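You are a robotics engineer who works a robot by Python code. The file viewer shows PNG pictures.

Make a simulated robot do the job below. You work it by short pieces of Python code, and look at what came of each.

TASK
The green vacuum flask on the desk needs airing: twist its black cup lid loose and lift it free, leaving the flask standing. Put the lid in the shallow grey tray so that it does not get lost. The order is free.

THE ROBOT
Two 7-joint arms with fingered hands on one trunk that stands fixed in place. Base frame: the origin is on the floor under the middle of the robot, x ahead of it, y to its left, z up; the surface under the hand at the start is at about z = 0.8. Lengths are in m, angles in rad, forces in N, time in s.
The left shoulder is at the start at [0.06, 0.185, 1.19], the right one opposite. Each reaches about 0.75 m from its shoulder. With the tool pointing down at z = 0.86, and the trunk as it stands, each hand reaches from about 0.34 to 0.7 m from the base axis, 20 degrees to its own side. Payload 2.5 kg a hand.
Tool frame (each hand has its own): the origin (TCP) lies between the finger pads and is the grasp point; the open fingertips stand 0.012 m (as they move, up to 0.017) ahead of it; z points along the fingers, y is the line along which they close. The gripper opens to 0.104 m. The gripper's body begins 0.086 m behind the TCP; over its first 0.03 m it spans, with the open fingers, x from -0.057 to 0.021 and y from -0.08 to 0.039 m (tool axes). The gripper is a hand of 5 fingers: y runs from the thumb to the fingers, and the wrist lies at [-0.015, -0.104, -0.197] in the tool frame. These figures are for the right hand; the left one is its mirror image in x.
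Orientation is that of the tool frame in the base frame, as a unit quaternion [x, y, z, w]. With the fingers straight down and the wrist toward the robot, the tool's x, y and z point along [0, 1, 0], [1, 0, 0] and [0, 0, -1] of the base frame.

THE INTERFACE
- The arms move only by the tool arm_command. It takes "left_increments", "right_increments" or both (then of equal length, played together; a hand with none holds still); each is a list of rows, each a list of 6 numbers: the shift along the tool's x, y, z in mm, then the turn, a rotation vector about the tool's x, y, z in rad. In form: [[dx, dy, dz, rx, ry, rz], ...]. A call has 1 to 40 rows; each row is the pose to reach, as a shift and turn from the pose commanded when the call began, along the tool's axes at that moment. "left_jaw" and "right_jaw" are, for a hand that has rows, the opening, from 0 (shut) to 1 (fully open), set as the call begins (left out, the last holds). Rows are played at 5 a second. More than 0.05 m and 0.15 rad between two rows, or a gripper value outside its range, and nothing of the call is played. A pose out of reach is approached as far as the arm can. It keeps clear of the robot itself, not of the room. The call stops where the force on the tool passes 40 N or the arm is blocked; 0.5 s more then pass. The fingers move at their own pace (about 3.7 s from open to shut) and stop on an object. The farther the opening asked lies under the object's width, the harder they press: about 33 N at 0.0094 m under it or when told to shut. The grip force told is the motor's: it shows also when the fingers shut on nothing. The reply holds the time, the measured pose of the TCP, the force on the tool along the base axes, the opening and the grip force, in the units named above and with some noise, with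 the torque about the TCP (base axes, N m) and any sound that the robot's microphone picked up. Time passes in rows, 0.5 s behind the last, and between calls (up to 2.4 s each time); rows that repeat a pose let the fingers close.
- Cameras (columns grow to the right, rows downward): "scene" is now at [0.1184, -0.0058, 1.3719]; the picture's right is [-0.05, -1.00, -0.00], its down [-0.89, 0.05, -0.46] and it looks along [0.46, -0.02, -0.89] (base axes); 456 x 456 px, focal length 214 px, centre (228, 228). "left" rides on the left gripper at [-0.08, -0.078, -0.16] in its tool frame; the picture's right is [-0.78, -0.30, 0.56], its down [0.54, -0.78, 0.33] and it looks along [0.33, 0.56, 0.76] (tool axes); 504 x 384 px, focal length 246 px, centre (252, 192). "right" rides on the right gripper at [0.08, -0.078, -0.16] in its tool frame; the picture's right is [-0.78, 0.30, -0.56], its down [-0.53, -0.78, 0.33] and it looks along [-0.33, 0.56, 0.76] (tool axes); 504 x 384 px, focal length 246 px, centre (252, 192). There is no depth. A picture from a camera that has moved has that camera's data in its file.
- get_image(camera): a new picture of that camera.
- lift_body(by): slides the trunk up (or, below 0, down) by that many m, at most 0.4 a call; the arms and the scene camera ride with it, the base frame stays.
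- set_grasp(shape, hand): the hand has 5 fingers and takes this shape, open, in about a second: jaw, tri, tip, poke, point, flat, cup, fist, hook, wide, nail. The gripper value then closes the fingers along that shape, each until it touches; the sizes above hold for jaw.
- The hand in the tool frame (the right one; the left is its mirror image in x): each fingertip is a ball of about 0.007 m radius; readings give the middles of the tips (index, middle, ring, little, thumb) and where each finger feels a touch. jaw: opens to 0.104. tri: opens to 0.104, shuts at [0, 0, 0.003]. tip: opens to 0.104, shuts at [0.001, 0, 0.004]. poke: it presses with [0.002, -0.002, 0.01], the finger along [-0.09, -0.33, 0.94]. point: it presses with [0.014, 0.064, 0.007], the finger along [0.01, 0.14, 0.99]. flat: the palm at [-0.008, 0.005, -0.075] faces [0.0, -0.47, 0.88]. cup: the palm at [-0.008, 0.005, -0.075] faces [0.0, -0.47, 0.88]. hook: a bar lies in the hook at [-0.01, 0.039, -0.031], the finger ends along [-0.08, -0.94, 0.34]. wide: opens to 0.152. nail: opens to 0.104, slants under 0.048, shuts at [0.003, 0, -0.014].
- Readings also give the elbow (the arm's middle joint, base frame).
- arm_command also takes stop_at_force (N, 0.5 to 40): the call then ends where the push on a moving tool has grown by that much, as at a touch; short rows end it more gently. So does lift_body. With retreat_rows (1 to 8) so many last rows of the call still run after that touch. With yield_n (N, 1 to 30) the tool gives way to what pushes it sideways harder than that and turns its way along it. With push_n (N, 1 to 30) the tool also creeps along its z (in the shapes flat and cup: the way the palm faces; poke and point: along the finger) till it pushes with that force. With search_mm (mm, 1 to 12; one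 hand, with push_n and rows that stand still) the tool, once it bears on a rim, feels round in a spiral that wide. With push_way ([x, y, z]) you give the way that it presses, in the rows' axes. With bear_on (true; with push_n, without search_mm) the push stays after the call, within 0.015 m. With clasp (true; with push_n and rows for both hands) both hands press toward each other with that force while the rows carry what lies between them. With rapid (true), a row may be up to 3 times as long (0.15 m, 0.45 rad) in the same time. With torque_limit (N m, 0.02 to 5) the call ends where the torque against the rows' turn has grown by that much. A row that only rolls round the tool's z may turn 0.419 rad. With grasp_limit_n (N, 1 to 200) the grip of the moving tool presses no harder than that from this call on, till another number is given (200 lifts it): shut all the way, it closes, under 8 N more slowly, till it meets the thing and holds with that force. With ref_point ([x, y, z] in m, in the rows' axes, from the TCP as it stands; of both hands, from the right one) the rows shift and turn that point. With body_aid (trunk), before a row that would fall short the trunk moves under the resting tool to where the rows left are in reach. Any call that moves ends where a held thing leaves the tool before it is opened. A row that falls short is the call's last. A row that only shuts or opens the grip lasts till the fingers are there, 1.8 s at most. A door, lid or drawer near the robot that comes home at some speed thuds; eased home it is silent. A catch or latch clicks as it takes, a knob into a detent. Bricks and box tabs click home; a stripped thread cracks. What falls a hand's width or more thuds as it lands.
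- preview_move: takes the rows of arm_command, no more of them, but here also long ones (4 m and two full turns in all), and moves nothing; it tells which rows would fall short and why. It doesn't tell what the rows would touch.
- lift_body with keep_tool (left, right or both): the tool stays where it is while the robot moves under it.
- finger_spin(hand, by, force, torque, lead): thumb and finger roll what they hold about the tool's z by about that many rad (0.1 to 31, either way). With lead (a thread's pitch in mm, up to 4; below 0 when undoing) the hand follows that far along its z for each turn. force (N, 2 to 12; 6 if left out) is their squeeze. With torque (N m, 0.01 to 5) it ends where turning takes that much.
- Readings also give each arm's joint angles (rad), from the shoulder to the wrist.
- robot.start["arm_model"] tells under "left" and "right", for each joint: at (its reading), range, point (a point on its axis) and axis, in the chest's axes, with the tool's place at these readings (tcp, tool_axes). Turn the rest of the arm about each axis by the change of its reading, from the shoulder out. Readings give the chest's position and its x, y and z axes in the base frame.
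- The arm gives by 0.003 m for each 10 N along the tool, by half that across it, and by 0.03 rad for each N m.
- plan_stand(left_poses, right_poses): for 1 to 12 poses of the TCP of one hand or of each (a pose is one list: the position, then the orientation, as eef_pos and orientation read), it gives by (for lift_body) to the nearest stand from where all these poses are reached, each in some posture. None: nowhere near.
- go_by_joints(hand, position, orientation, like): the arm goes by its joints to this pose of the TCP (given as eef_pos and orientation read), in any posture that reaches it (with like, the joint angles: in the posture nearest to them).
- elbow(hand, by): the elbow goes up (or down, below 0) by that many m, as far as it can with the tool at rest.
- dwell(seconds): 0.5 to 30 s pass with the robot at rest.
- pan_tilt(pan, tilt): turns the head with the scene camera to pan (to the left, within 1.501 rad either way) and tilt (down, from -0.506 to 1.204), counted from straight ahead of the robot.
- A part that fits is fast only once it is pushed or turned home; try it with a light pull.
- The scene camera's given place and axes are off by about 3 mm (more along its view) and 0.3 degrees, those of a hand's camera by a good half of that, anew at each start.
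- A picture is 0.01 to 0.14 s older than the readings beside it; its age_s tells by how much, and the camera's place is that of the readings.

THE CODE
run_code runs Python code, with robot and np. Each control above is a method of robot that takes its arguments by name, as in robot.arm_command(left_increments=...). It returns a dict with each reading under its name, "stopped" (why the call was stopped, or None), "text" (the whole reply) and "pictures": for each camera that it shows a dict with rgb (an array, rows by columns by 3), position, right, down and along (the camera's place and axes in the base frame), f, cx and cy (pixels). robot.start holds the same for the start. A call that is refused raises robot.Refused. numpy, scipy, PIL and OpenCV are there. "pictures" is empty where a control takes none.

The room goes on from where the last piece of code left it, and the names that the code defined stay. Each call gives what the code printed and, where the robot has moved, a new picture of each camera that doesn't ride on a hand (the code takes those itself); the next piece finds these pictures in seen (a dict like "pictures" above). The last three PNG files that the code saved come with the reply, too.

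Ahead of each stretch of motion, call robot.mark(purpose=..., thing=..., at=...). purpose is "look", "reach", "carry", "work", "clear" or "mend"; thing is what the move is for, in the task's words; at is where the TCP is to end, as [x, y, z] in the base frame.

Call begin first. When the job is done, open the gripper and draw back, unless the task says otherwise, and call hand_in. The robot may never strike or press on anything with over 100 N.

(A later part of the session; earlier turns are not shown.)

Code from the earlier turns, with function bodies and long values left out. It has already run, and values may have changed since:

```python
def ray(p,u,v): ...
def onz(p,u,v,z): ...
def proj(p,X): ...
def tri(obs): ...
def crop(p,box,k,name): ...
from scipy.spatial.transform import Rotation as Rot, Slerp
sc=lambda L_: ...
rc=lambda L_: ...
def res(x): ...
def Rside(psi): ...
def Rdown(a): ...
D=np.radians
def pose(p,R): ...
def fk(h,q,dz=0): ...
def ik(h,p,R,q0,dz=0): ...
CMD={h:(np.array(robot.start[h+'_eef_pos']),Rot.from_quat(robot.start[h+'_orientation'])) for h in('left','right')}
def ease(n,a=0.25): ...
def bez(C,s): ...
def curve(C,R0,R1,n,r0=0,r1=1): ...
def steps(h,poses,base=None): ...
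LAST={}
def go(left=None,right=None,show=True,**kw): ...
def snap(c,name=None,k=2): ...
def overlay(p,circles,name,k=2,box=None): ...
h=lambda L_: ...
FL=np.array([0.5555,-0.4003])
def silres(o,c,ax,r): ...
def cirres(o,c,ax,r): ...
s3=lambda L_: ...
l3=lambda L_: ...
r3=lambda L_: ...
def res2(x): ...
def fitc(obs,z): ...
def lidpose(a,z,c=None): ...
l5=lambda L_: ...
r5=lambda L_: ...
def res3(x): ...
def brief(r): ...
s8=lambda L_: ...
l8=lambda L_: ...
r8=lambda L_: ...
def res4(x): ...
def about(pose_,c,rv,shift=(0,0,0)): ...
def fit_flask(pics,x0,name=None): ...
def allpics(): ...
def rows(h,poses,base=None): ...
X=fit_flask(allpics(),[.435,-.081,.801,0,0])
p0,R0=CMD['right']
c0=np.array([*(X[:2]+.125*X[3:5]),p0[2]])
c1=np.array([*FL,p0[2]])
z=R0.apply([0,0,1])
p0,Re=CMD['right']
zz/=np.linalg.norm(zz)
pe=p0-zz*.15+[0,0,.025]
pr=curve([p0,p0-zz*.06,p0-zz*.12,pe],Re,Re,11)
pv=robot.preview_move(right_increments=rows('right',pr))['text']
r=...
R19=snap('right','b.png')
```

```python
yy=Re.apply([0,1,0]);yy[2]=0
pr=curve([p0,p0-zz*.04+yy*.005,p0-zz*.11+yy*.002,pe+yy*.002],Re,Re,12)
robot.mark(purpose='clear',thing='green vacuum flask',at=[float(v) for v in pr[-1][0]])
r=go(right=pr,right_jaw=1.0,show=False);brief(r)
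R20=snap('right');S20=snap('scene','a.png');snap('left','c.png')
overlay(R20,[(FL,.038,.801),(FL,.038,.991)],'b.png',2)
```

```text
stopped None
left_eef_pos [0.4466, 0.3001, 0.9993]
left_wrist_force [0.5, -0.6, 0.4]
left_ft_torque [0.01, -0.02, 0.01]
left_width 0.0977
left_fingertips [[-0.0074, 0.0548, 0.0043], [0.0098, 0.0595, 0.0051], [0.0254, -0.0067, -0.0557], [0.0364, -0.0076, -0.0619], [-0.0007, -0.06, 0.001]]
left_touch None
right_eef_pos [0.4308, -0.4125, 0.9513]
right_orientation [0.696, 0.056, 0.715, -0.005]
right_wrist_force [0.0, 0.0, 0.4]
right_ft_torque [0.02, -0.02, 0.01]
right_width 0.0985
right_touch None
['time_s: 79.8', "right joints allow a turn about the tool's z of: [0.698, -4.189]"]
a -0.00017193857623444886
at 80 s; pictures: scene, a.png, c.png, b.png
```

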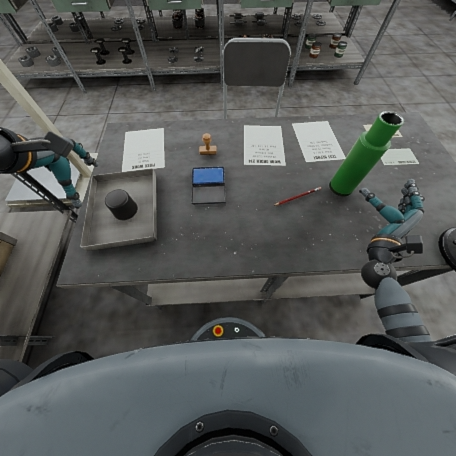

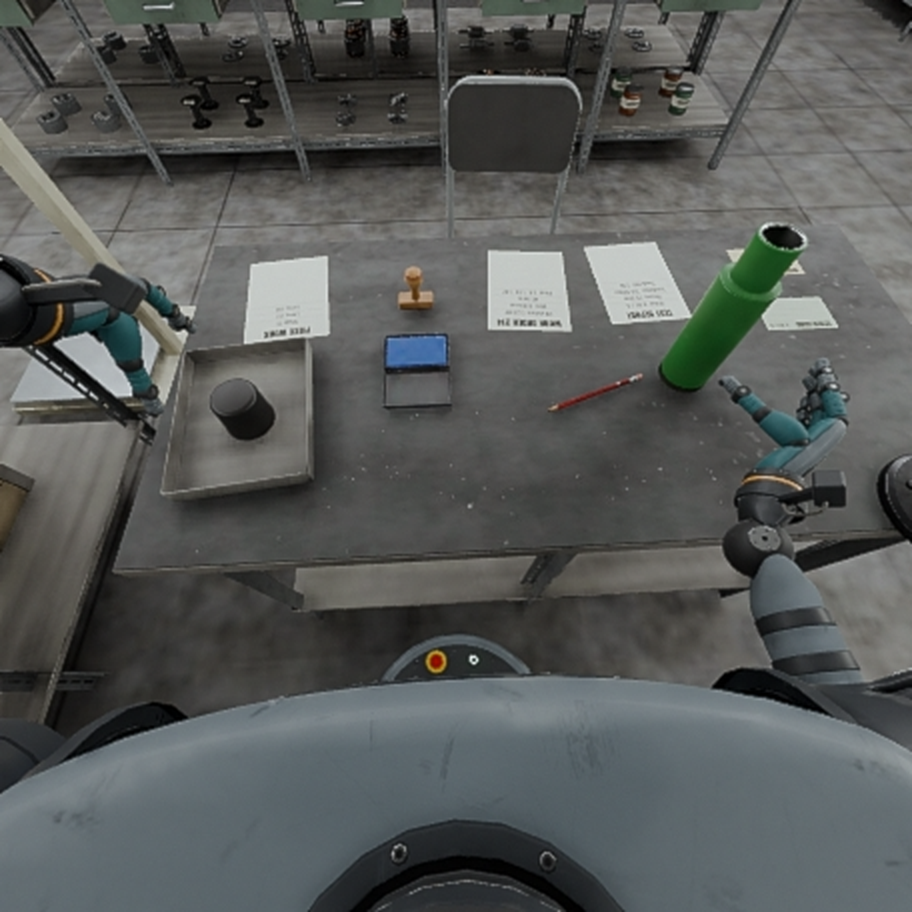

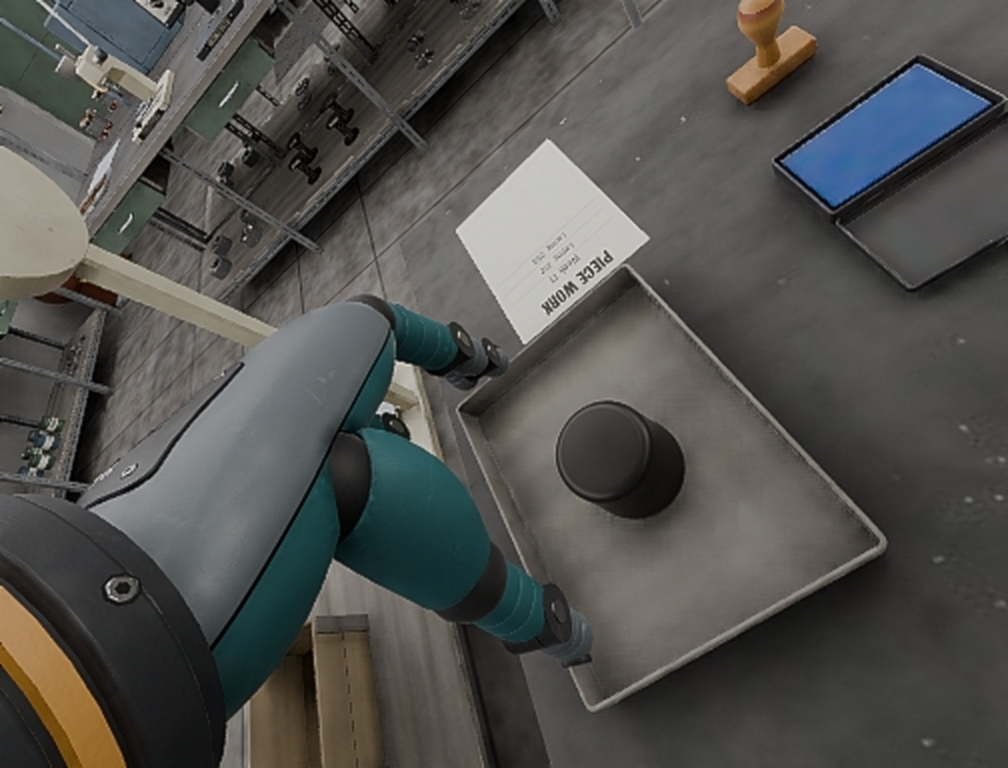

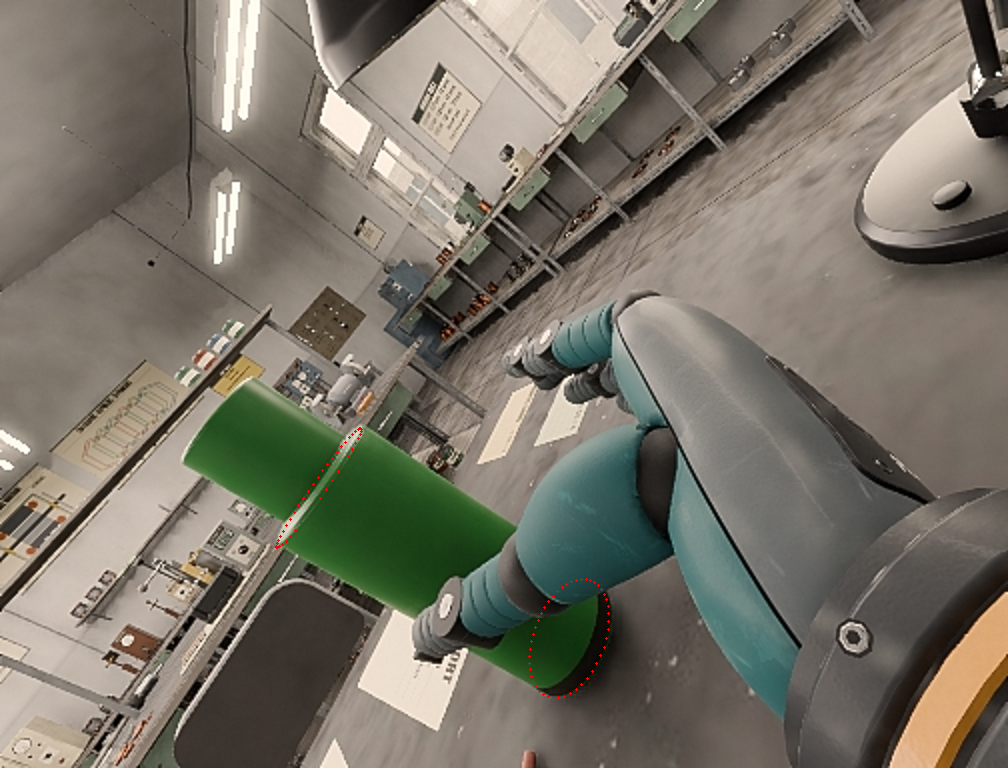

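Request:
hand_in()

```text
Handed in.
```

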